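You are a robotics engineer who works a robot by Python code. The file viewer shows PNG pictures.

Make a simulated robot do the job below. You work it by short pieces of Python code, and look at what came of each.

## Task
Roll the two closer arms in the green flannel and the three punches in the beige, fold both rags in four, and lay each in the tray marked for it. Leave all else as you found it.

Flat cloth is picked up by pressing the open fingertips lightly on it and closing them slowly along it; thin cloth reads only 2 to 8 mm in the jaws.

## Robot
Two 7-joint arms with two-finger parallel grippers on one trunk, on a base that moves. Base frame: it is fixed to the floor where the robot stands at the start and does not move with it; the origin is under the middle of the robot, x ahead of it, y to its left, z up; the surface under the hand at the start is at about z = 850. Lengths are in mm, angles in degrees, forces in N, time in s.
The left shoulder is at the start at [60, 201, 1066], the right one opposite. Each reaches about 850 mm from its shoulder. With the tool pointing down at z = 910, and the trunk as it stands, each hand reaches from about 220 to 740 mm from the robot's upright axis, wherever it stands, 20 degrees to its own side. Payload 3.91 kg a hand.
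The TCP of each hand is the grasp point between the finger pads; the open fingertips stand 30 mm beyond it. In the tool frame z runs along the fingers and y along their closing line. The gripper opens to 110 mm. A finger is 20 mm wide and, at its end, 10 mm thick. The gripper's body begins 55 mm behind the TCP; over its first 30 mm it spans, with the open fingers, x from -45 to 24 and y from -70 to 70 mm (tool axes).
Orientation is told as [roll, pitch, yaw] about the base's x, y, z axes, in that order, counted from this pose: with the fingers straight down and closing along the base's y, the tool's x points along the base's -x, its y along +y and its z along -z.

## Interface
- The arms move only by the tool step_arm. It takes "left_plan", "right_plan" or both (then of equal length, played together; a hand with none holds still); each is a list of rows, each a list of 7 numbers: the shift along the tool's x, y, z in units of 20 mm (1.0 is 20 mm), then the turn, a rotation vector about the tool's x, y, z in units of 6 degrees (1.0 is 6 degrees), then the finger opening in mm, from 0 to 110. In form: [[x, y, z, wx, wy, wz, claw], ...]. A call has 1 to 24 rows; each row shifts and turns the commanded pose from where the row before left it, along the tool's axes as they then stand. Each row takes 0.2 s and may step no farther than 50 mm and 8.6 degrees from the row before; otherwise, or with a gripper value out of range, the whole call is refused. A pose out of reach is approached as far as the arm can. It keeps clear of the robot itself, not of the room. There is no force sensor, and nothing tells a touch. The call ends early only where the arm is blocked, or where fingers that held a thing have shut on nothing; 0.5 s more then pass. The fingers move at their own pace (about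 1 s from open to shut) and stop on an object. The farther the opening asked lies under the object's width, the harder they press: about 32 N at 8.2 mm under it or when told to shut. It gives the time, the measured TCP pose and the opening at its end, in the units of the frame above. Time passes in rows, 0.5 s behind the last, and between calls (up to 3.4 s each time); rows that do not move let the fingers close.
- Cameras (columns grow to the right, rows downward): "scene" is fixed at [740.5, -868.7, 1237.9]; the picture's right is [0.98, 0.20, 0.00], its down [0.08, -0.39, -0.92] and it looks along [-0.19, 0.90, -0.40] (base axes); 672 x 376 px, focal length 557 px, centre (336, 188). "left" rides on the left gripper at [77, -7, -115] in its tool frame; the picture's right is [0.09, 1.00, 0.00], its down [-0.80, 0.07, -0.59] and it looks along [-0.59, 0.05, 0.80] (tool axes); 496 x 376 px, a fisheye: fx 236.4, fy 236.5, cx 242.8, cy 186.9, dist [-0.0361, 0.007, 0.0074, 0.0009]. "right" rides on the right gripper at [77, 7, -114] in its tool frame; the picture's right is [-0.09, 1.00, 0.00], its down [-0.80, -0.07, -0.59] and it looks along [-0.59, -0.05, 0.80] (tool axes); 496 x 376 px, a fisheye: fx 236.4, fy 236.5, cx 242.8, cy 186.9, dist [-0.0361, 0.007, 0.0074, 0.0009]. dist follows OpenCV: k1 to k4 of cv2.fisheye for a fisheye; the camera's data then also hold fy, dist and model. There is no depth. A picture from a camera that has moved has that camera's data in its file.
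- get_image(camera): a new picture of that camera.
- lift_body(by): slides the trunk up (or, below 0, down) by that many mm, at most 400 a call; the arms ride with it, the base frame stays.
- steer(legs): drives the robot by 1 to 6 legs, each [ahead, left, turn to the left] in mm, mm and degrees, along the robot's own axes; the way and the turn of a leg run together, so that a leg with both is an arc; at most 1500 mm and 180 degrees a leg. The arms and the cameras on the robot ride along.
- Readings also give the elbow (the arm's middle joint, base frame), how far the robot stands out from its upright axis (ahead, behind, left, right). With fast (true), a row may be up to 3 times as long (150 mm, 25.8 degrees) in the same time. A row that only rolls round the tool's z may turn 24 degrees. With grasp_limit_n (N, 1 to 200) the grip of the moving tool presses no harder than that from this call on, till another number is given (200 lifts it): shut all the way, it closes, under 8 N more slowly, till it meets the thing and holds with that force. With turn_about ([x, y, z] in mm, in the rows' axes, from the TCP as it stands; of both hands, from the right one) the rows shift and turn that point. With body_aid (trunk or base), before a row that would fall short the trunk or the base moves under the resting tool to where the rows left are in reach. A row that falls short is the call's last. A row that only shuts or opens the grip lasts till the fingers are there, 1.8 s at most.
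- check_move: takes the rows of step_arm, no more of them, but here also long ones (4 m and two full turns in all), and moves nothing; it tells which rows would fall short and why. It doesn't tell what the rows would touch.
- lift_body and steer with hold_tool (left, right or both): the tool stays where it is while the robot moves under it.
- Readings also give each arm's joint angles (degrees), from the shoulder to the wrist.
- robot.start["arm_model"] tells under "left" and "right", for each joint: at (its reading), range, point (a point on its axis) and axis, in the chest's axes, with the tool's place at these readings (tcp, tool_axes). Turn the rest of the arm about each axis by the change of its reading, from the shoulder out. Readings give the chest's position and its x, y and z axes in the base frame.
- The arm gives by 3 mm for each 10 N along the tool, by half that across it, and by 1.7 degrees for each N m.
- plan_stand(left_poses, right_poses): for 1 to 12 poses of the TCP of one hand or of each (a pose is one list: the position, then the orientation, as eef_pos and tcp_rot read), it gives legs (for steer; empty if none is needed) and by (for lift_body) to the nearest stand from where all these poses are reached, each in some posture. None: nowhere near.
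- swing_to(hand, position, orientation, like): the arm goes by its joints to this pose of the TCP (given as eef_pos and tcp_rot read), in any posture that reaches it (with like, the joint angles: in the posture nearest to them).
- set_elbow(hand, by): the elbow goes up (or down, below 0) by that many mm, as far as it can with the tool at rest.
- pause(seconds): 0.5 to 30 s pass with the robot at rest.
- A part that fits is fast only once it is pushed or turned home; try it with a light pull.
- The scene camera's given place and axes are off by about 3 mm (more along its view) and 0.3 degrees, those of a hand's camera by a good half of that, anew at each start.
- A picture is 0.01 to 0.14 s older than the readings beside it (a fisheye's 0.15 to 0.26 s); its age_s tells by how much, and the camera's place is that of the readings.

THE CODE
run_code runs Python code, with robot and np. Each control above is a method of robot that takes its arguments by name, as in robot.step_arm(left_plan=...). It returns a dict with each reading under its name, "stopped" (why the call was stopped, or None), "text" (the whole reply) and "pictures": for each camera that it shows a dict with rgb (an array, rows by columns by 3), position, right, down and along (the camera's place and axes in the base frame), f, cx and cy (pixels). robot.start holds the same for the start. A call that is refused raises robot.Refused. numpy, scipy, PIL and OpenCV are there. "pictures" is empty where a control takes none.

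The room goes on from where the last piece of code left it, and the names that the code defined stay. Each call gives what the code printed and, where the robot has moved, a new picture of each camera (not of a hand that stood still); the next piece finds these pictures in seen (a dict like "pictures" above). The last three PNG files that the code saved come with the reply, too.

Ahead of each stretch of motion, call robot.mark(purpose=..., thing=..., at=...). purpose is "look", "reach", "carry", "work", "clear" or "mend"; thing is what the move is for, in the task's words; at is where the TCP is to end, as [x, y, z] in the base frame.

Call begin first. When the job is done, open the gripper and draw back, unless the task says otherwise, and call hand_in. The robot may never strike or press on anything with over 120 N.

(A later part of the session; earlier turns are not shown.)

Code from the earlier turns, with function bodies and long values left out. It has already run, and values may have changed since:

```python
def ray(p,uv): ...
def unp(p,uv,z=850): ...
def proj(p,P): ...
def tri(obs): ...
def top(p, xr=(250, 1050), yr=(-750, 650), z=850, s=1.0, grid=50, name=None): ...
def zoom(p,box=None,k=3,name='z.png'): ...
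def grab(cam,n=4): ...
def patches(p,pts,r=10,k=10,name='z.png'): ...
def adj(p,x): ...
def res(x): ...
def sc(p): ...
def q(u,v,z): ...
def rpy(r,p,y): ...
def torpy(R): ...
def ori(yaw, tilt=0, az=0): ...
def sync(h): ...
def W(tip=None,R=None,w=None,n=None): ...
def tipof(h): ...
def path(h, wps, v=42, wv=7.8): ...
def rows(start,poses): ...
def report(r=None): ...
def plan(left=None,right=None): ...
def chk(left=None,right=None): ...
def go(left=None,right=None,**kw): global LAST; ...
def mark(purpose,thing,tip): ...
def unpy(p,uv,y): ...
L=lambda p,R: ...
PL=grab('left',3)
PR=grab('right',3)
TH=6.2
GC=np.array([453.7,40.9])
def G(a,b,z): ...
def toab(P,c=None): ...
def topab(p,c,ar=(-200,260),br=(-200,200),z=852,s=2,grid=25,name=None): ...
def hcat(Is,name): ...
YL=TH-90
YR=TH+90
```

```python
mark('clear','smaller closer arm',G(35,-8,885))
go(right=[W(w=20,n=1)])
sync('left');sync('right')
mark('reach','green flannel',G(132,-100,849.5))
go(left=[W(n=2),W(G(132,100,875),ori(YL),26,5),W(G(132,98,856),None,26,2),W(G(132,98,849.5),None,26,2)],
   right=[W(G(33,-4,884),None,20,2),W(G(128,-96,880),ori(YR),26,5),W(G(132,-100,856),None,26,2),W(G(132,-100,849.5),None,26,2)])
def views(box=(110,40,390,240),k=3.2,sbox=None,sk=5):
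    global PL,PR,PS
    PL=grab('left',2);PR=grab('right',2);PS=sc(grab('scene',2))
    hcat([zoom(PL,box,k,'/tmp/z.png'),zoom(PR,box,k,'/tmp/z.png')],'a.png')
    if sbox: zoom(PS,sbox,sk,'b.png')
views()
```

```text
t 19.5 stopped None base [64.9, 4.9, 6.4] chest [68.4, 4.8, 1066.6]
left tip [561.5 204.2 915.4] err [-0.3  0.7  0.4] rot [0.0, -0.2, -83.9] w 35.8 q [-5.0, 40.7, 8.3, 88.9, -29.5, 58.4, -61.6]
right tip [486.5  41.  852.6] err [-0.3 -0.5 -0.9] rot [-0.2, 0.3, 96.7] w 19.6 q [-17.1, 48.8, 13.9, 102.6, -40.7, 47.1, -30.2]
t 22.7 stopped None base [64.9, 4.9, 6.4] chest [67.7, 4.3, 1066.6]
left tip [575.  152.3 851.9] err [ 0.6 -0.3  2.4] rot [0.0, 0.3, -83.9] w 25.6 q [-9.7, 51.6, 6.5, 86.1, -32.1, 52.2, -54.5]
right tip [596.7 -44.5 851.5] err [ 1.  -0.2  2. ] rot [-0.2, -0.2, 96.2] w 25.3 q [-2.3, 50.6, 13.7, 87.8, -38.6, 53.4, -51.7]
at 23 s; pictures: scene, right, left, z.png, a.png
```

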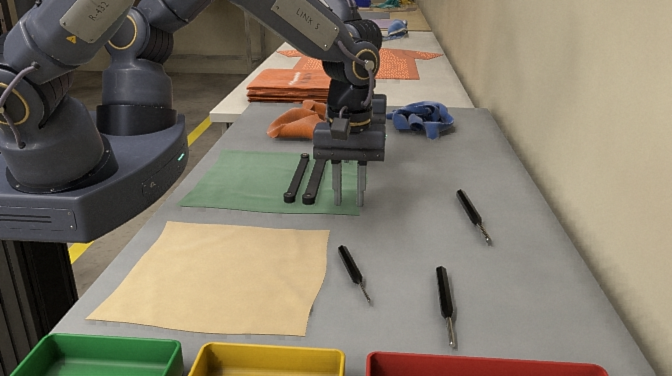

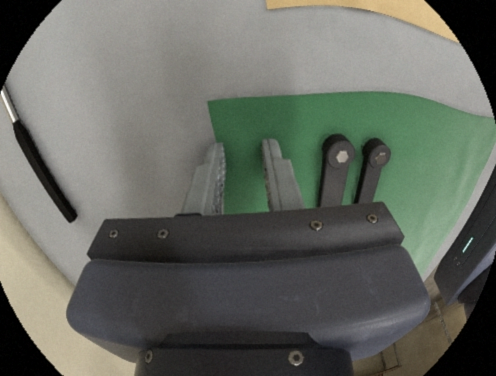

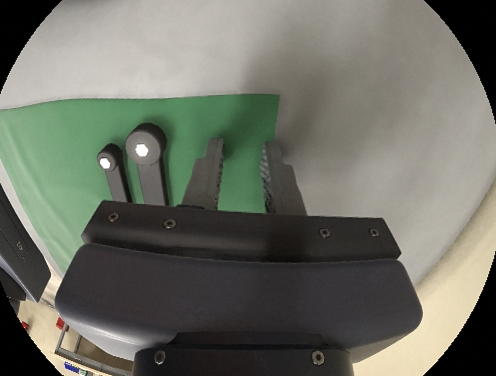

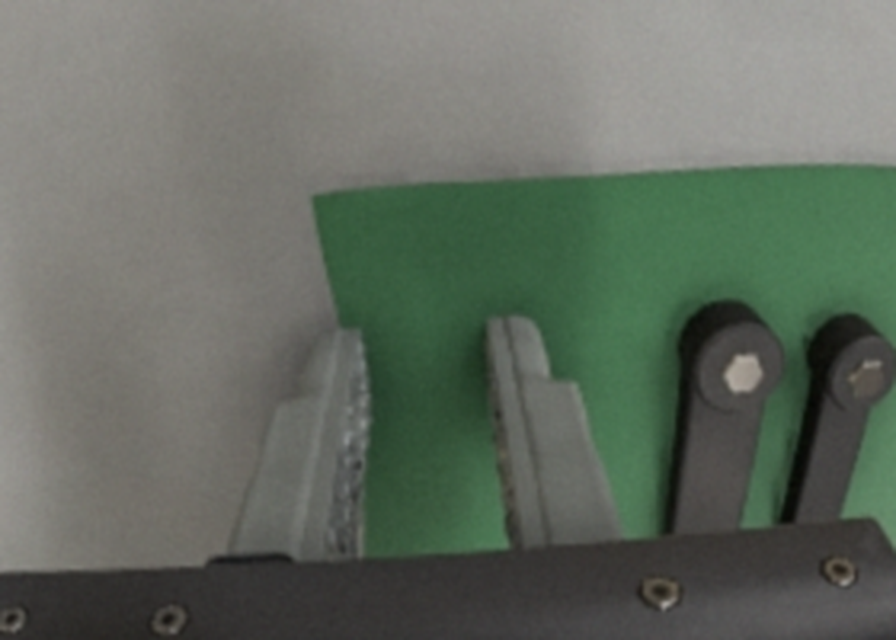

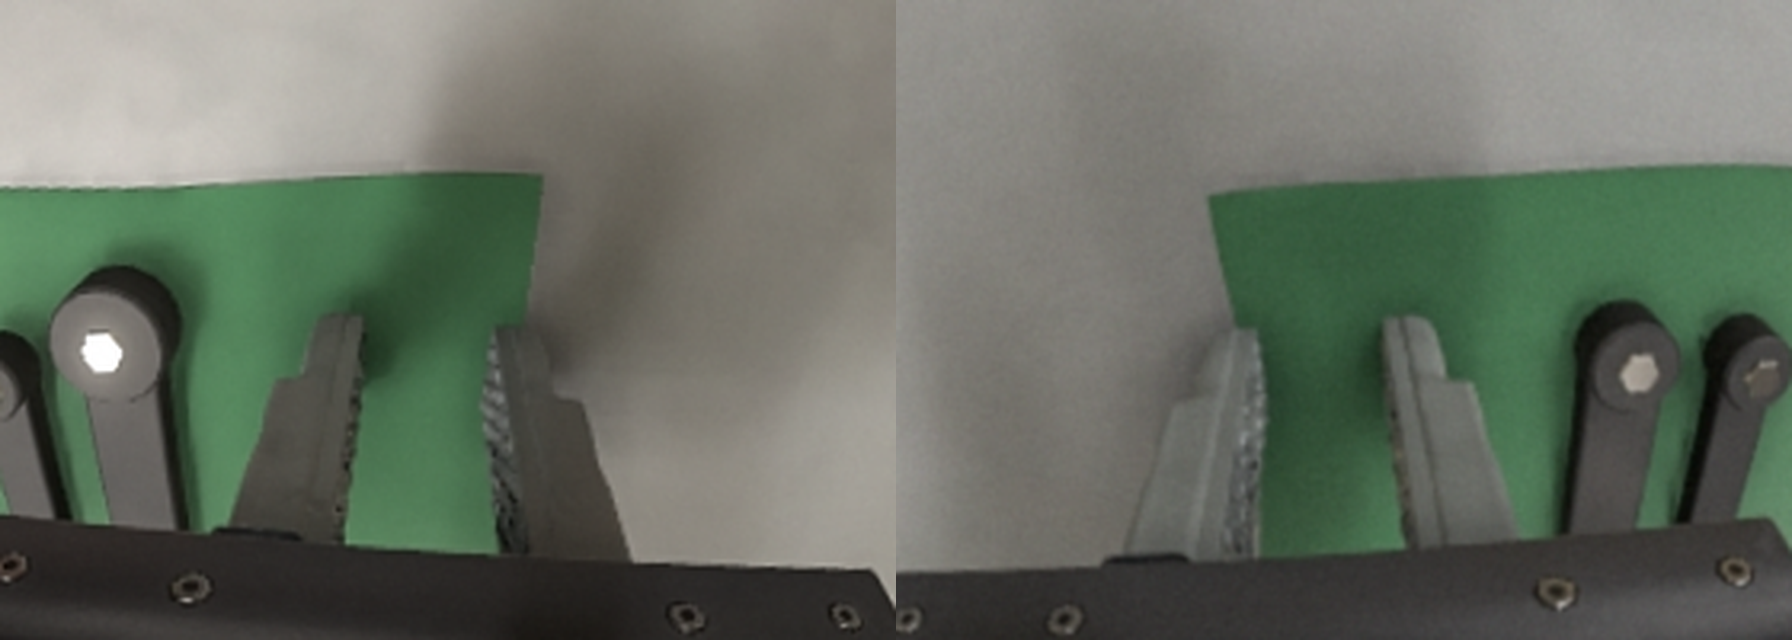

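```python
mark('work','green flannel',G(122,-100,849.5))
go(left=[W(w=21,n=1),W(G(124,98,849.5),None,0,4),W(G(122,98,849.5),None,0,1)],right=[W(w=21,n=1),W(G(124,-100,849.5),None,0,4),W(G(122,-100,849.5),None,0,1)])
views()
```

```text
t 24.7 stopped None base [64.9, 4.9, 6.4] chest [68.2, 4.3, 1066.6]
left tip [566.5 151.3 851.9] err [ 2.1 -0.2  2.4] rot [0.1, -0.1, -83.9] w 2.0 q [-9.7, 50.4, 6.5, 88.6, -32.2, 50.9, -53.8]
right tip [587.6 -45.6 851.5] err [ 1.8 -0.3  2. ] rot [0.0, -0.3, 96.3] w 2.0 q [-2.4, 49.5, 13.6, 90.1, -38.6, 52.4, -50.9]
at 25 s; pictures: scene, right, left, z.png, a.png
```

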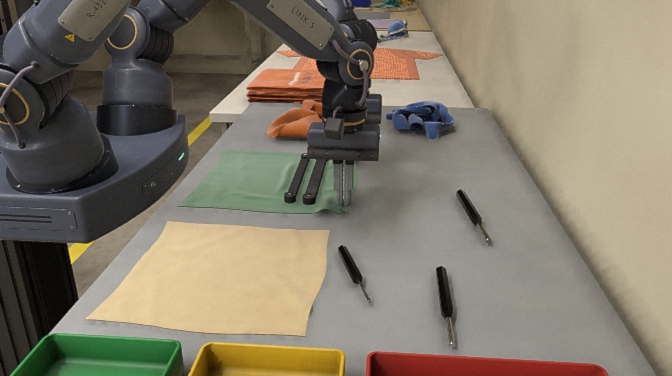

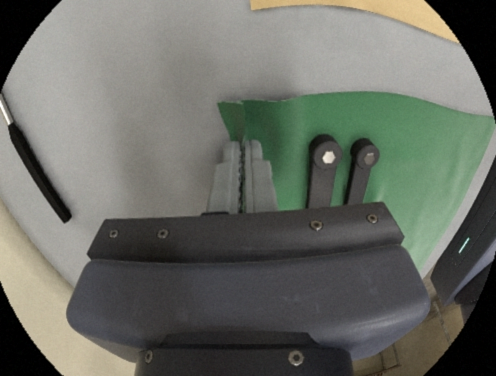

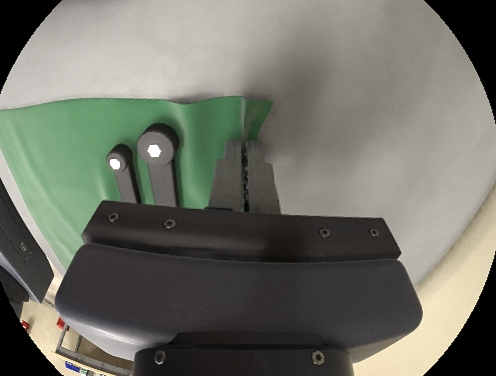

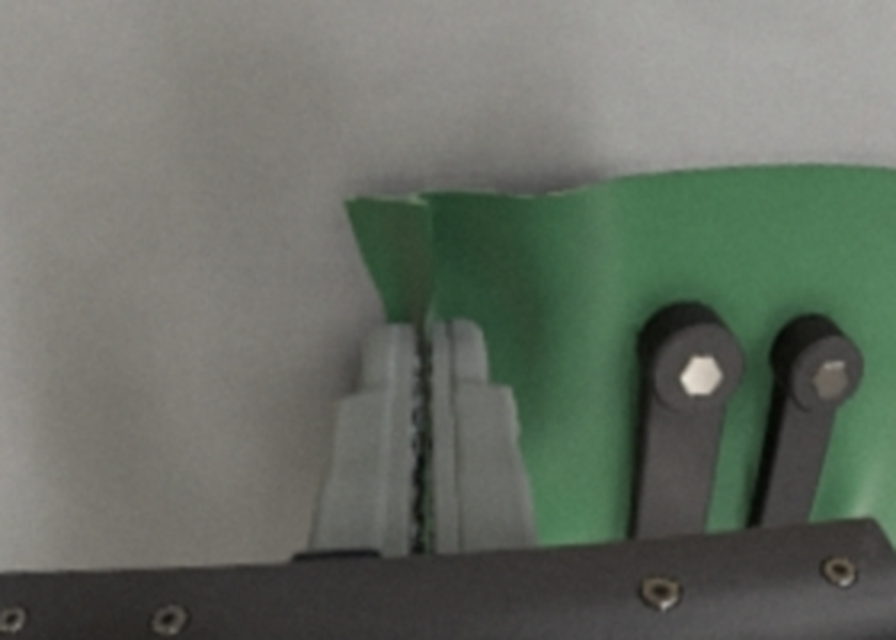

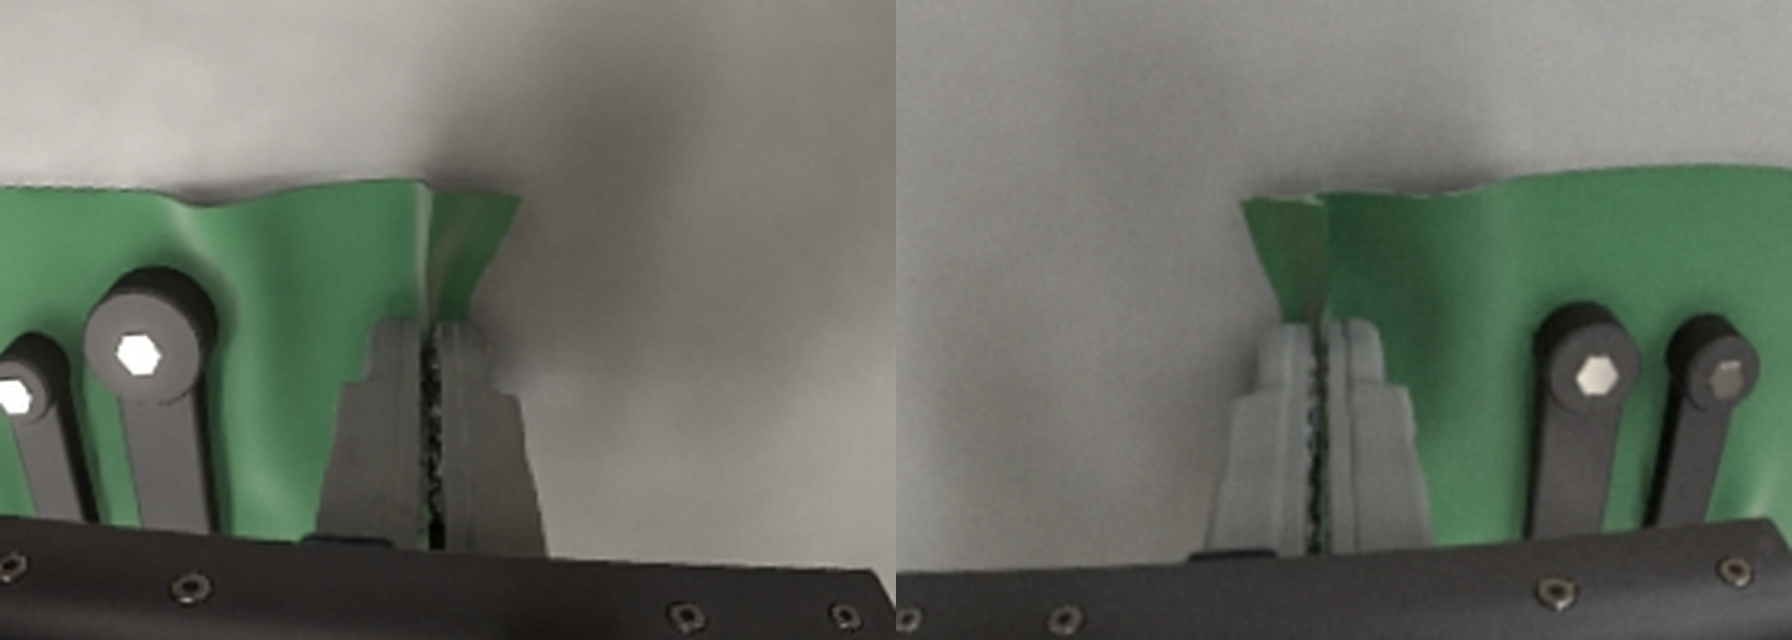

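```python
def both(pts,bl,br,F=None,Rl=None,Rr=None):
    F=F or G
    return dict(left=[W(F(a,bl,z),Rl,w,n) for a,z,w,n in pts],right=[W(F(a,br,z),Rr,w,n) for a,z,w,n in pts])
mark('work','green flannel',G(48,-100,875))
go(**both([(116,868,0,2),(94,887,0,3),(68,887,0,2),(48,875,0,3)],98,-100))
views(box=(60,20,430,240),k=2.4,sbox=(220,110,420,240),sk=6)
```

```text
t 27.4 stopped None base [64.9, 4.9, 6.4] chest [68.4, 4.3, 1066.6]
left tip [491.4 143.1 875.3] err [ 0.6 -0.4  0.3] rot [-0.2, 0.0, -83.9] w 2.0 q [-12.9, 40.1, 6.4, 105.1, -32.7, 46.5, -47.3]
right tip [512.8 -54.1 874.5] err [ 0.6 -0.7 -0.5] rot [0.2, -0.3, 96.3] w 2.0 q [-4.4, 39.1, 13.9, 106.6, -38.6, 48.0, -44.4]
at 27 s; pictures: scene, right, left, z.png, a.png, b.png
```

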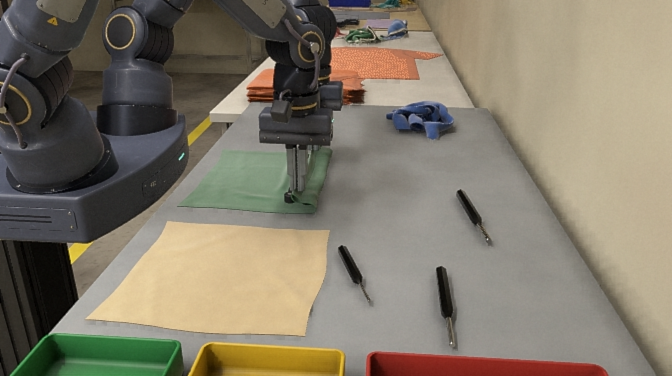

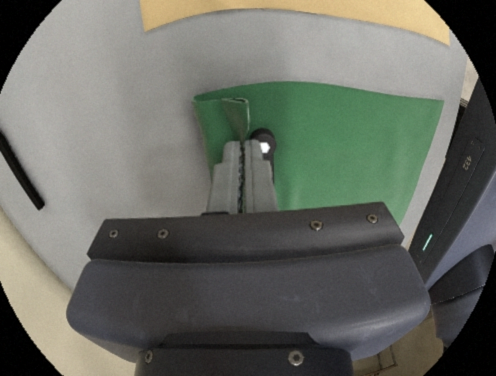

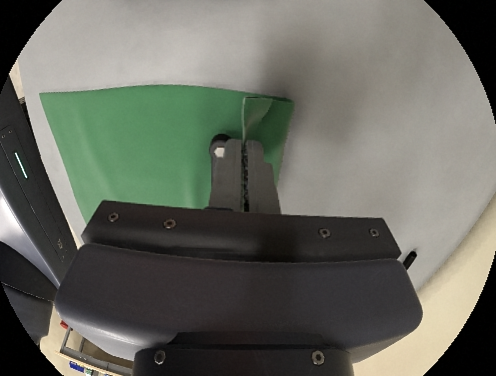

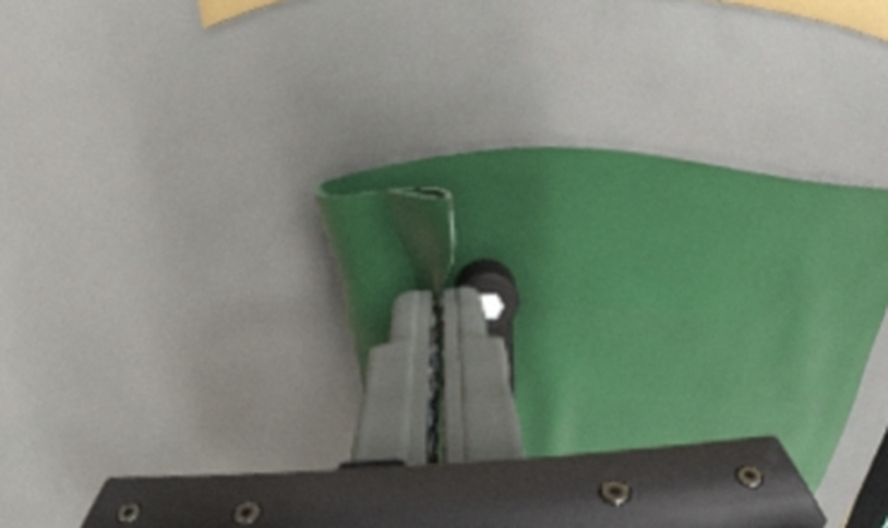

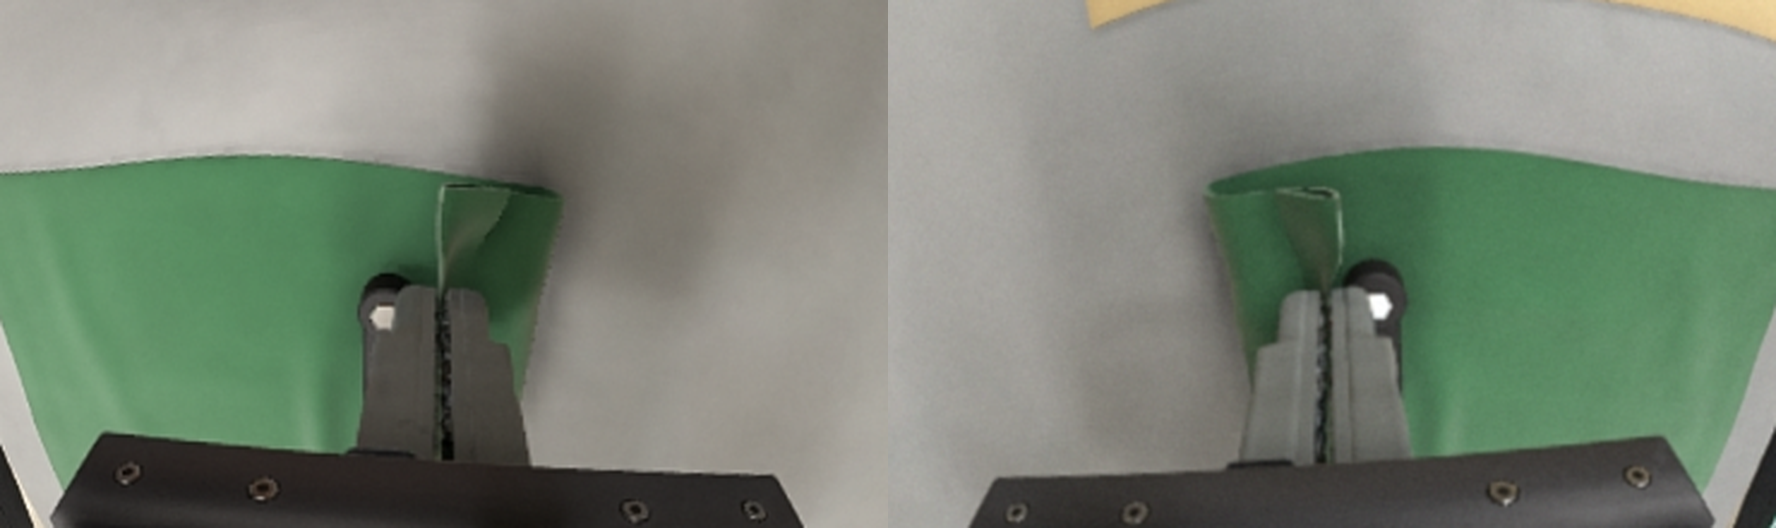

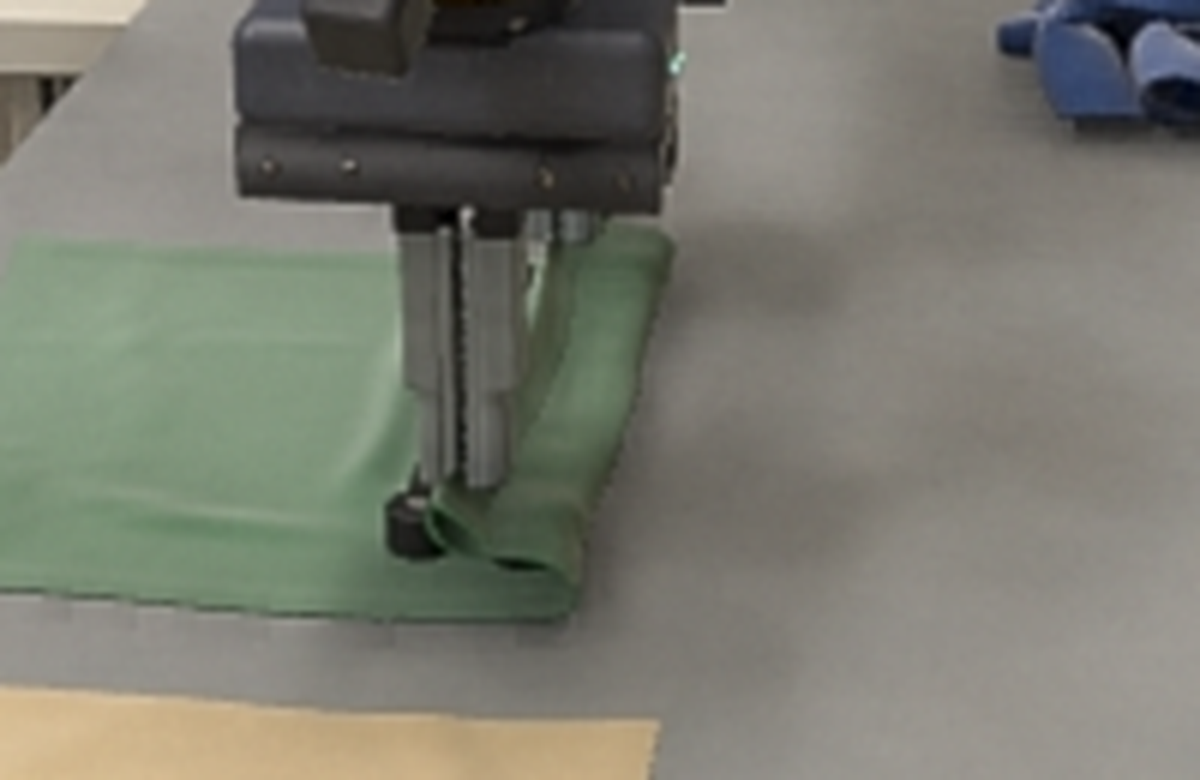

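```python
mark('work','green flannel',G(5,-100,872))
go(**both([(43,873,0,1),(38,872,26,2),(24,871,26,2),(4,871,26,2)],98,-100))
views(box=(60,20,430,240),k=2.4,sbox=(220,110,420,240),sk=6)
```

```text
t 29.3 stopped None base [64.9, 4.9, 6.4] chest [68.1, 4.3, 1066.6]
left tip [447.8 138.5 871. ] err [ 0.8 -0.3  0. ] rot [-0.3, 0.0, -83.9] w 25.9 q [-15.1, 36.7, 5.5, 114.1, -34.2, 41.9, -42.5]
right tip [469.2 -58.9 870.6] err [ 0.7 -0.8 -0.4] rot [-0.2, -0.4, 96.3] w 26.0 q [-6.3, 35.3, 12.8, 116.0, -40.5, 42.9, -39.1]
at 29 s; pictures: scene, right, left, z.png, a.png, b.png
```

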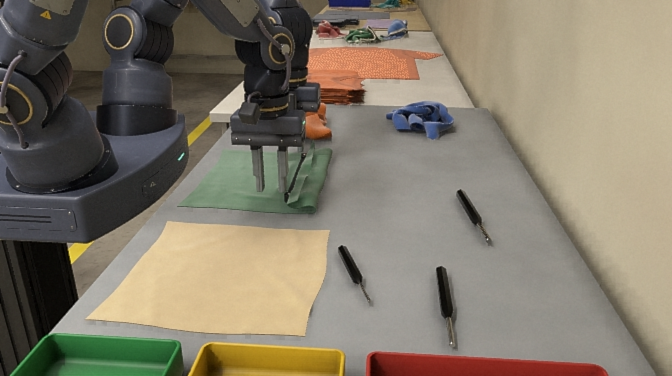

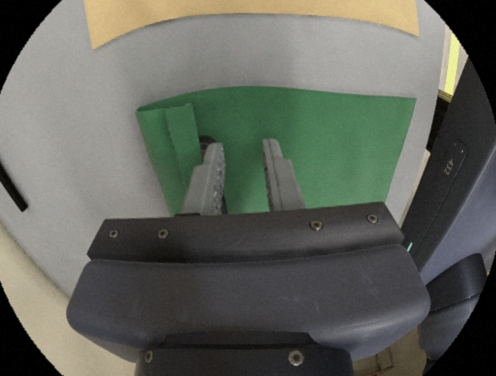

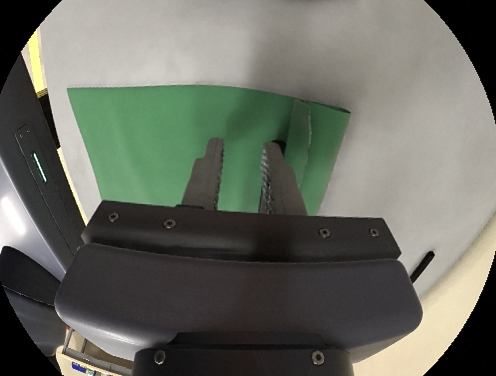

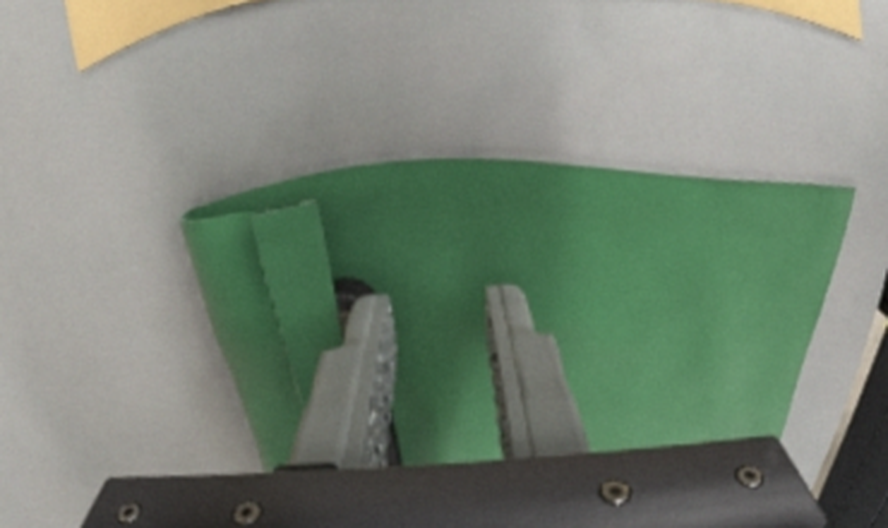

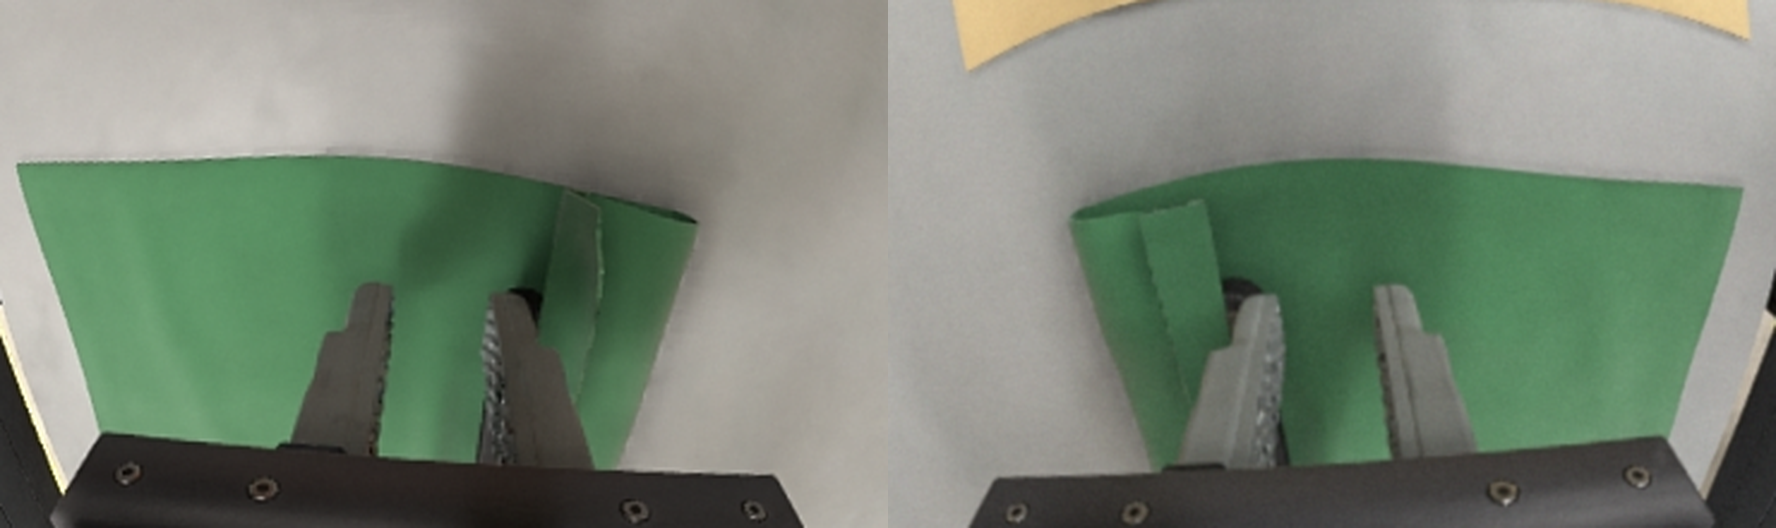

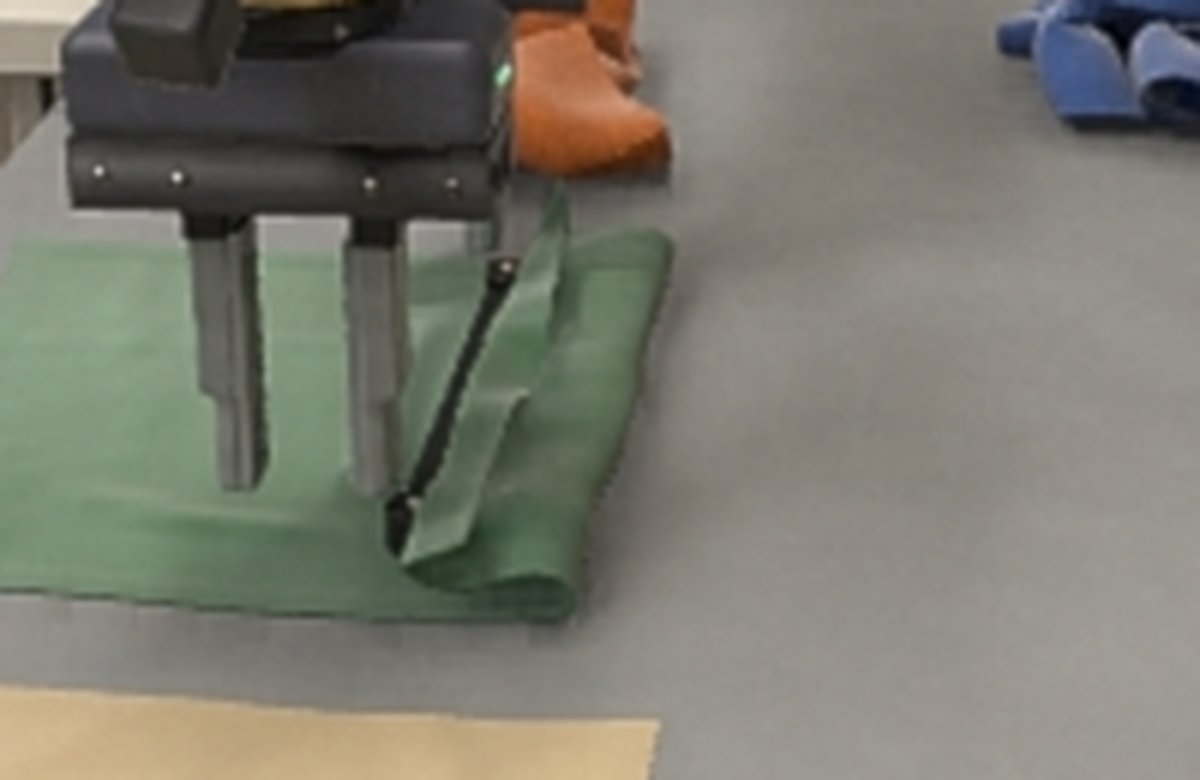

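```python
views(box=(60,20,430,240),k=2.4,sbox=(220,110,420,240),sk=6)
```

```text
at 29 s; pictures: z.png, a.png, b.png
```

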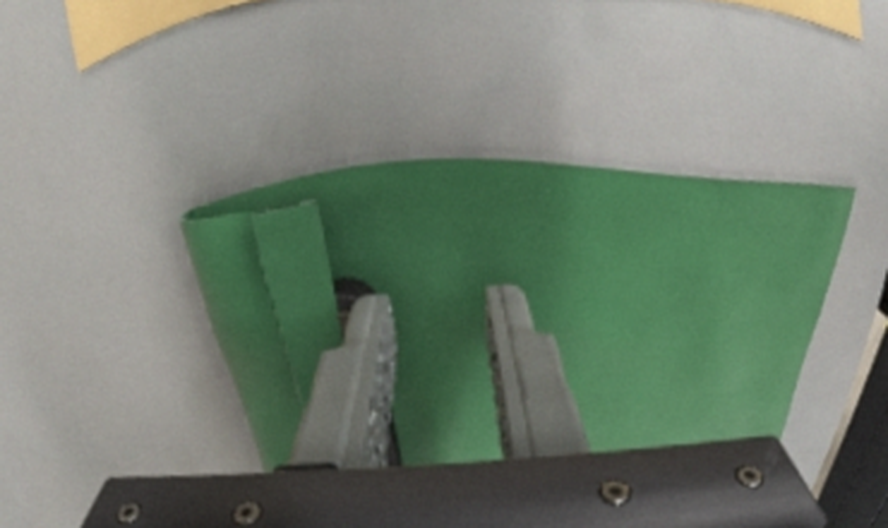

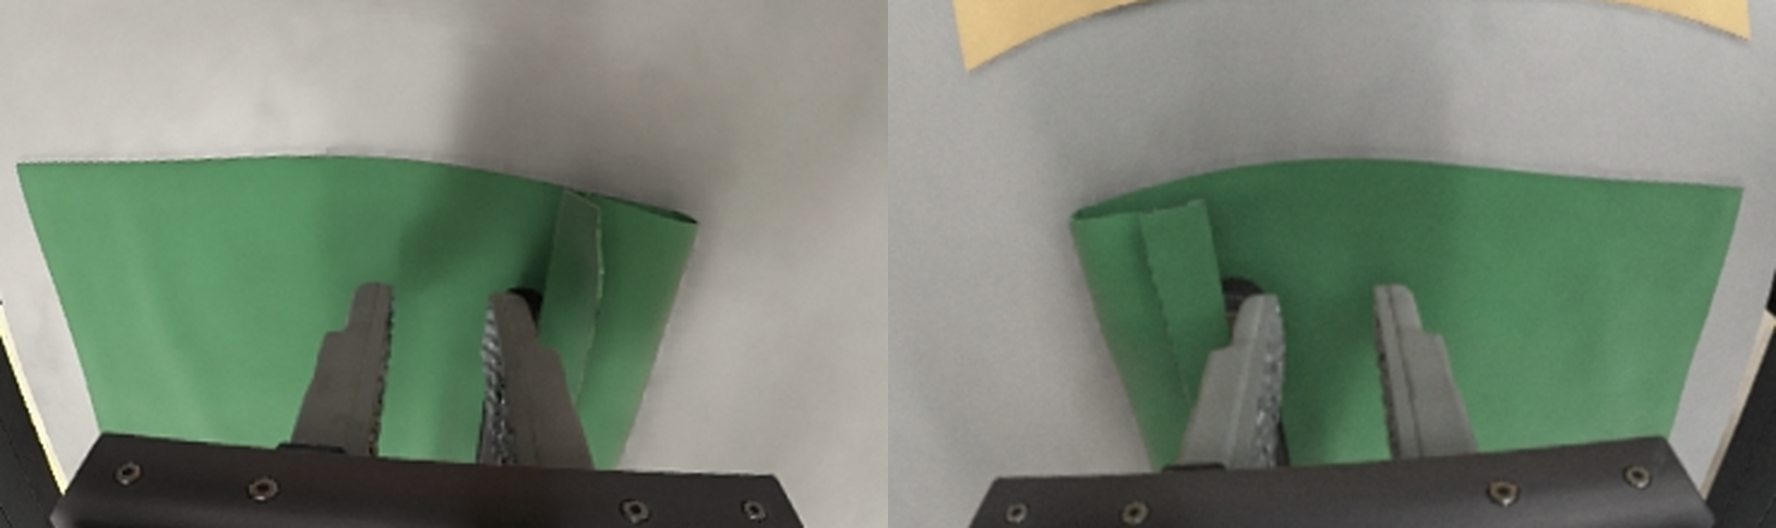

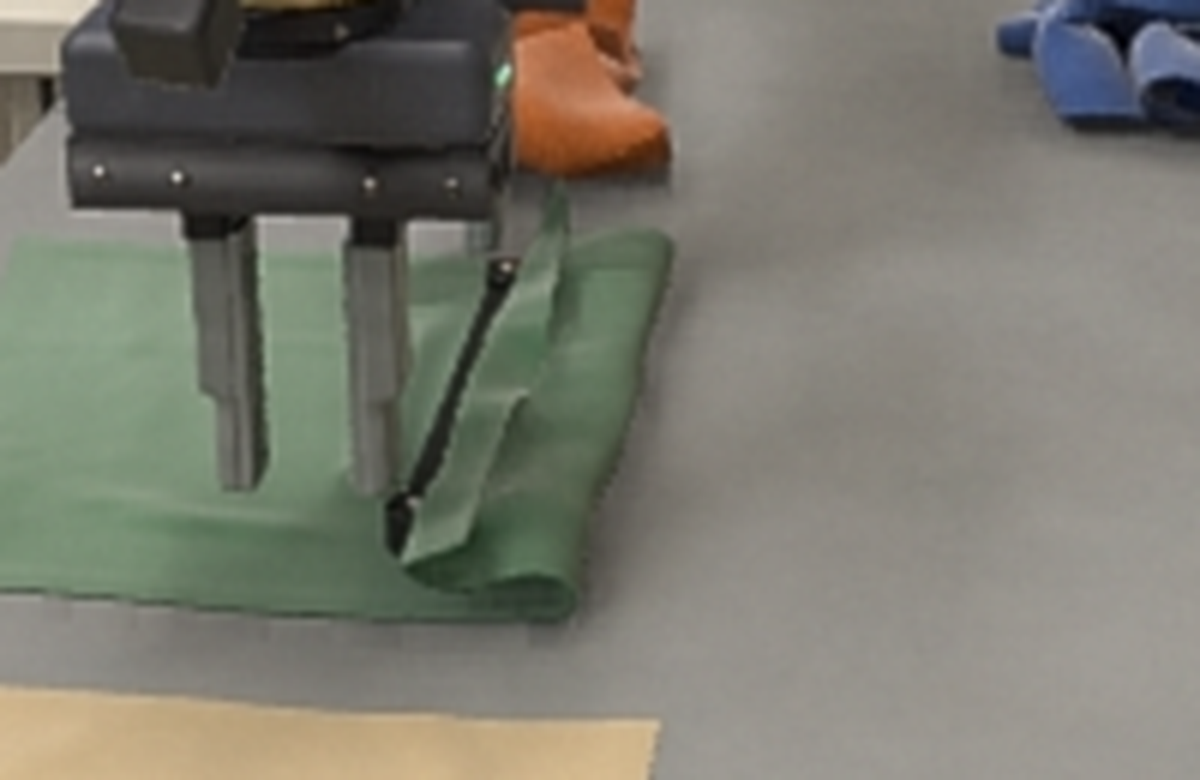

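```python
mark('work','green flannel',G(18,-122,870))
def sym(pts,b0=-1,F=None,Rl=None,Rr=None):
    F=F or G
    return dict(left=[W(F(a,b0+b,z),Rl,w,n) for a,b,z,w,n in pts],right=[W(F(a,b0-b,z),Rr,w,n) for a,b,z,w,n in pts])
go(**sym([(12,92,897,13,2),(62,72,897,0,3),(74,68,874,0,2),(50,68,871,0,2),(22,70,869,0,3),(18,122,870,0,4)]))
views(box=(60,20,430,240),k=2.4,sbox=(220,110,420,240),sk=6)
```

```text
t 33.6 stopped None base [64.9, 4.9, 6.4] chest [68.1, 4.3, 1065.9]
left tip [458.5 162.4 870.1] err [ 0.  -0.8  0.1] rot [-0.3, 0.0, -83.9] w 0.0 q [-11.6, 36.1, 5.2, 112.7, -34.1, 42.6, -46.9]
right tip [486.3 -78.4 870.2] err [1.4 1.  0.2] rot [0.0, -0.4, 96.3] w 0.0 q [-2.2, 35.1, 13.4, 113.9, -40.3, 44.2, -43.8]
at 34 s; pictures: scene, right, left, z.png, a.png, b.png
```

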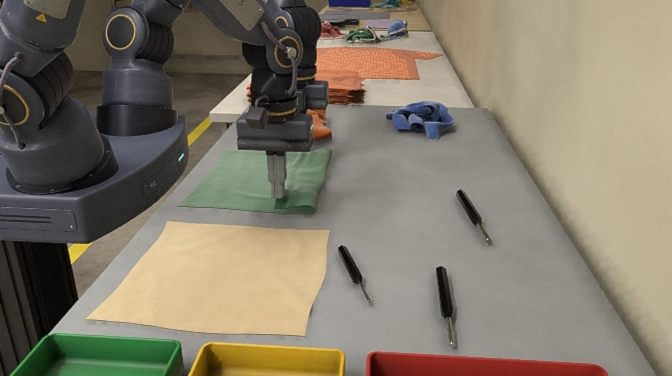

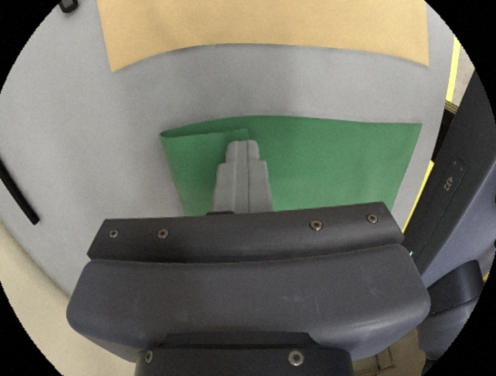

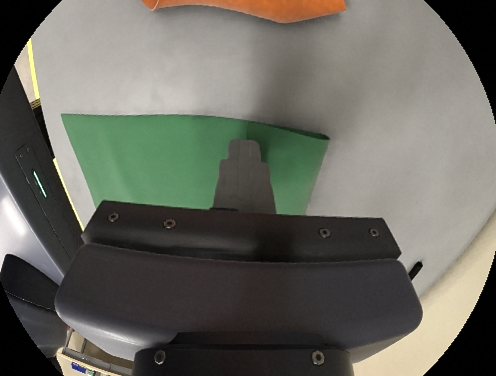

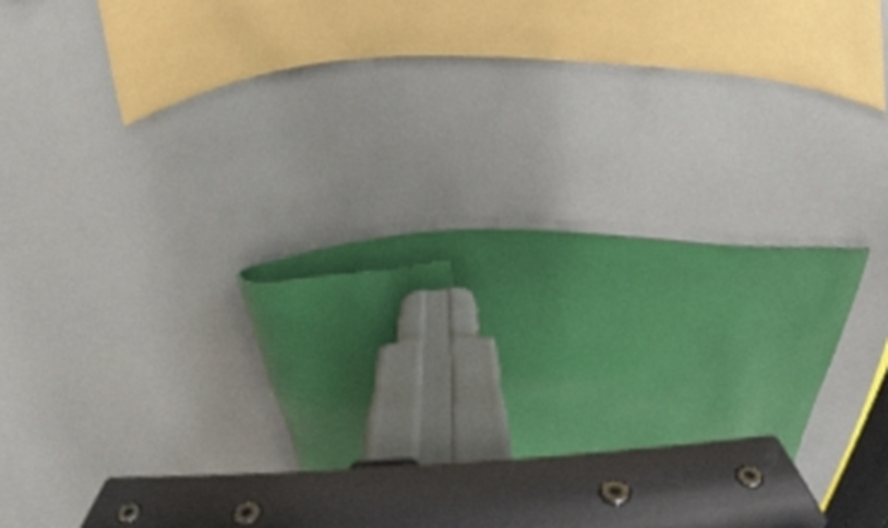

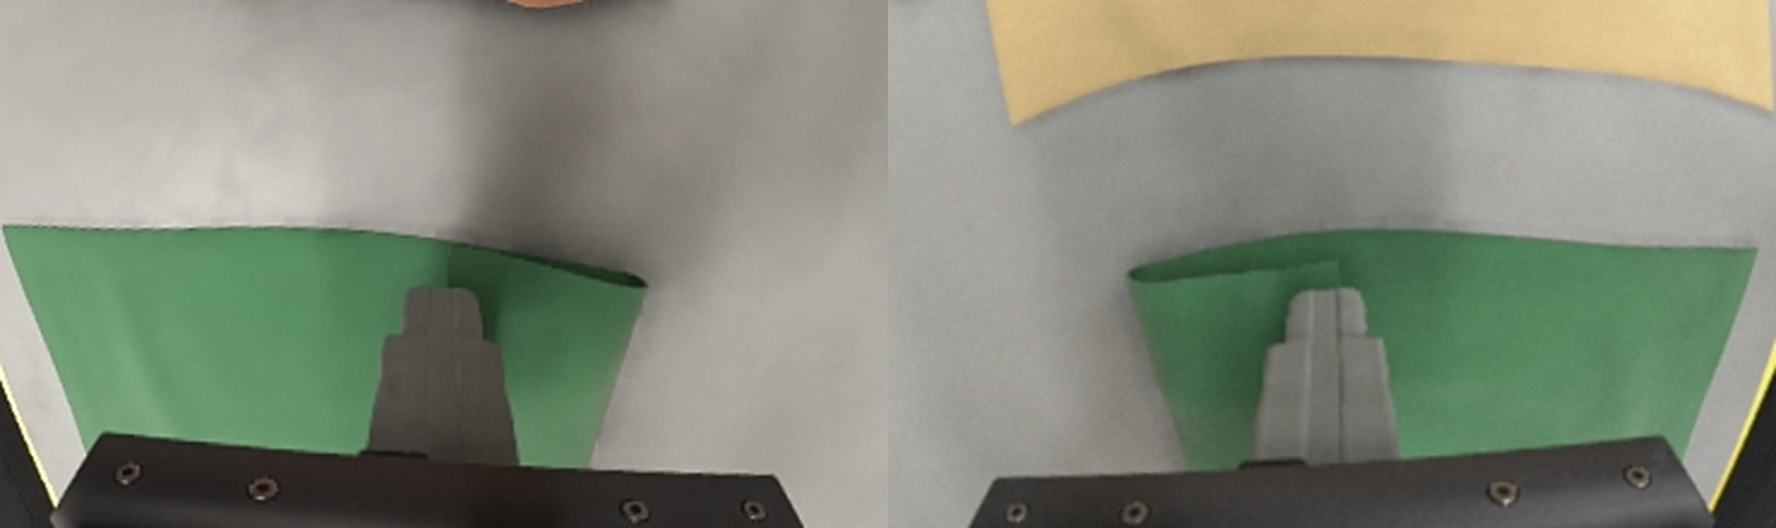

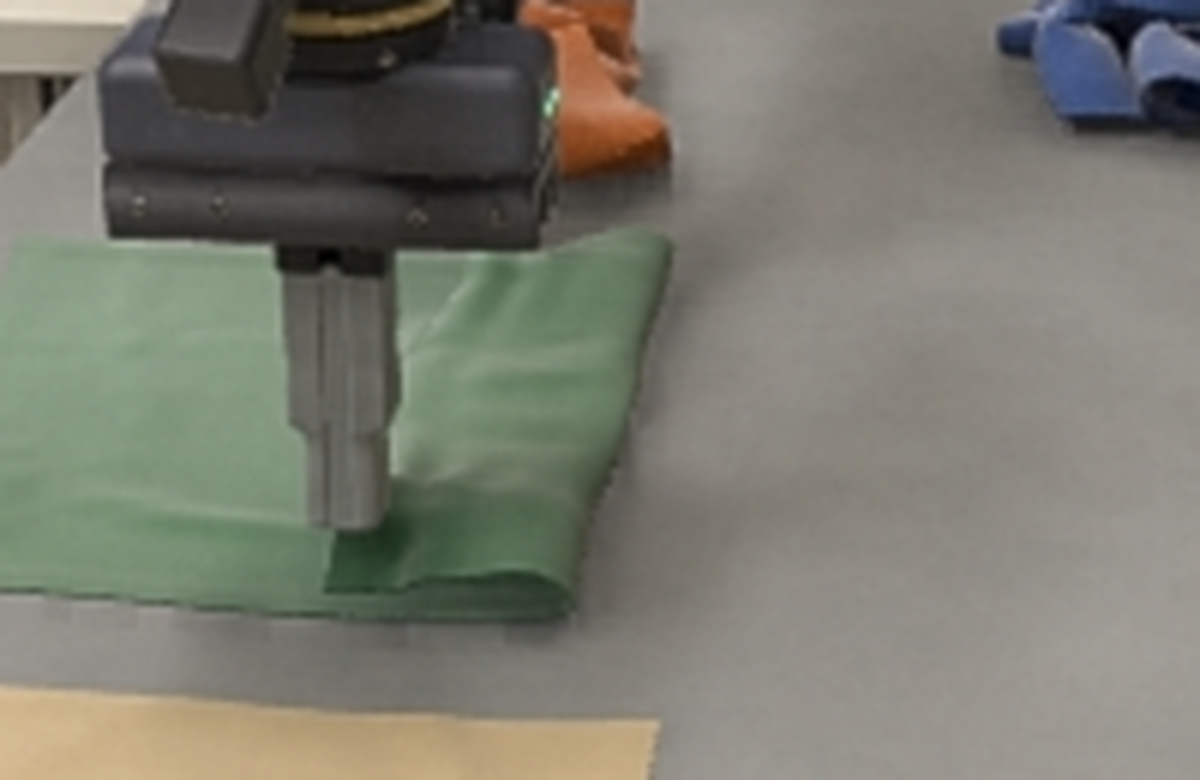

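```python
hcat([topab(PL,GC,(-200,120),(0,200),z=851.5,s=2.5),topab(PR,GC,(-200,120),(-200,0),z=851.5,s=2.5)],'c.png')
sync('left');sync('right')
mv=sym([(10,120,882,13,2),(-118,101,876,26,5),(-127,100,856,26,2),(-127,100,849.5,26,2)],b0=1)
chk(**mv)
mark('reach','green flannel',G(-127,-99,849.5))
go(**mv)
views()
```

```text
11 rows: every row is in reach
t 36.3 stopped None base [64.9, 4.9, 6.4] chest [66.9, 4.3, 1066.2]
left tip [316.7 127.5 851.5] err [ 0.2 -0.   2. ] rot [-0.1, 0.1, -83.8] w 26.0 q [-27.4, 31.1, 0.8, 138.7, -43.7, 26.7, -20.1]
right tip [337.4 -71.7 851.4] err [-0.7 -0.4  1.9] rot [0.0, 0.1, 96.3] w 25.9 q [-17.7, 30.0, 9.0, 140.2, -51.6, 29.3, -14.4]
at 36 s; pictures: scene, right, left, c.png, z.png, a.png
```

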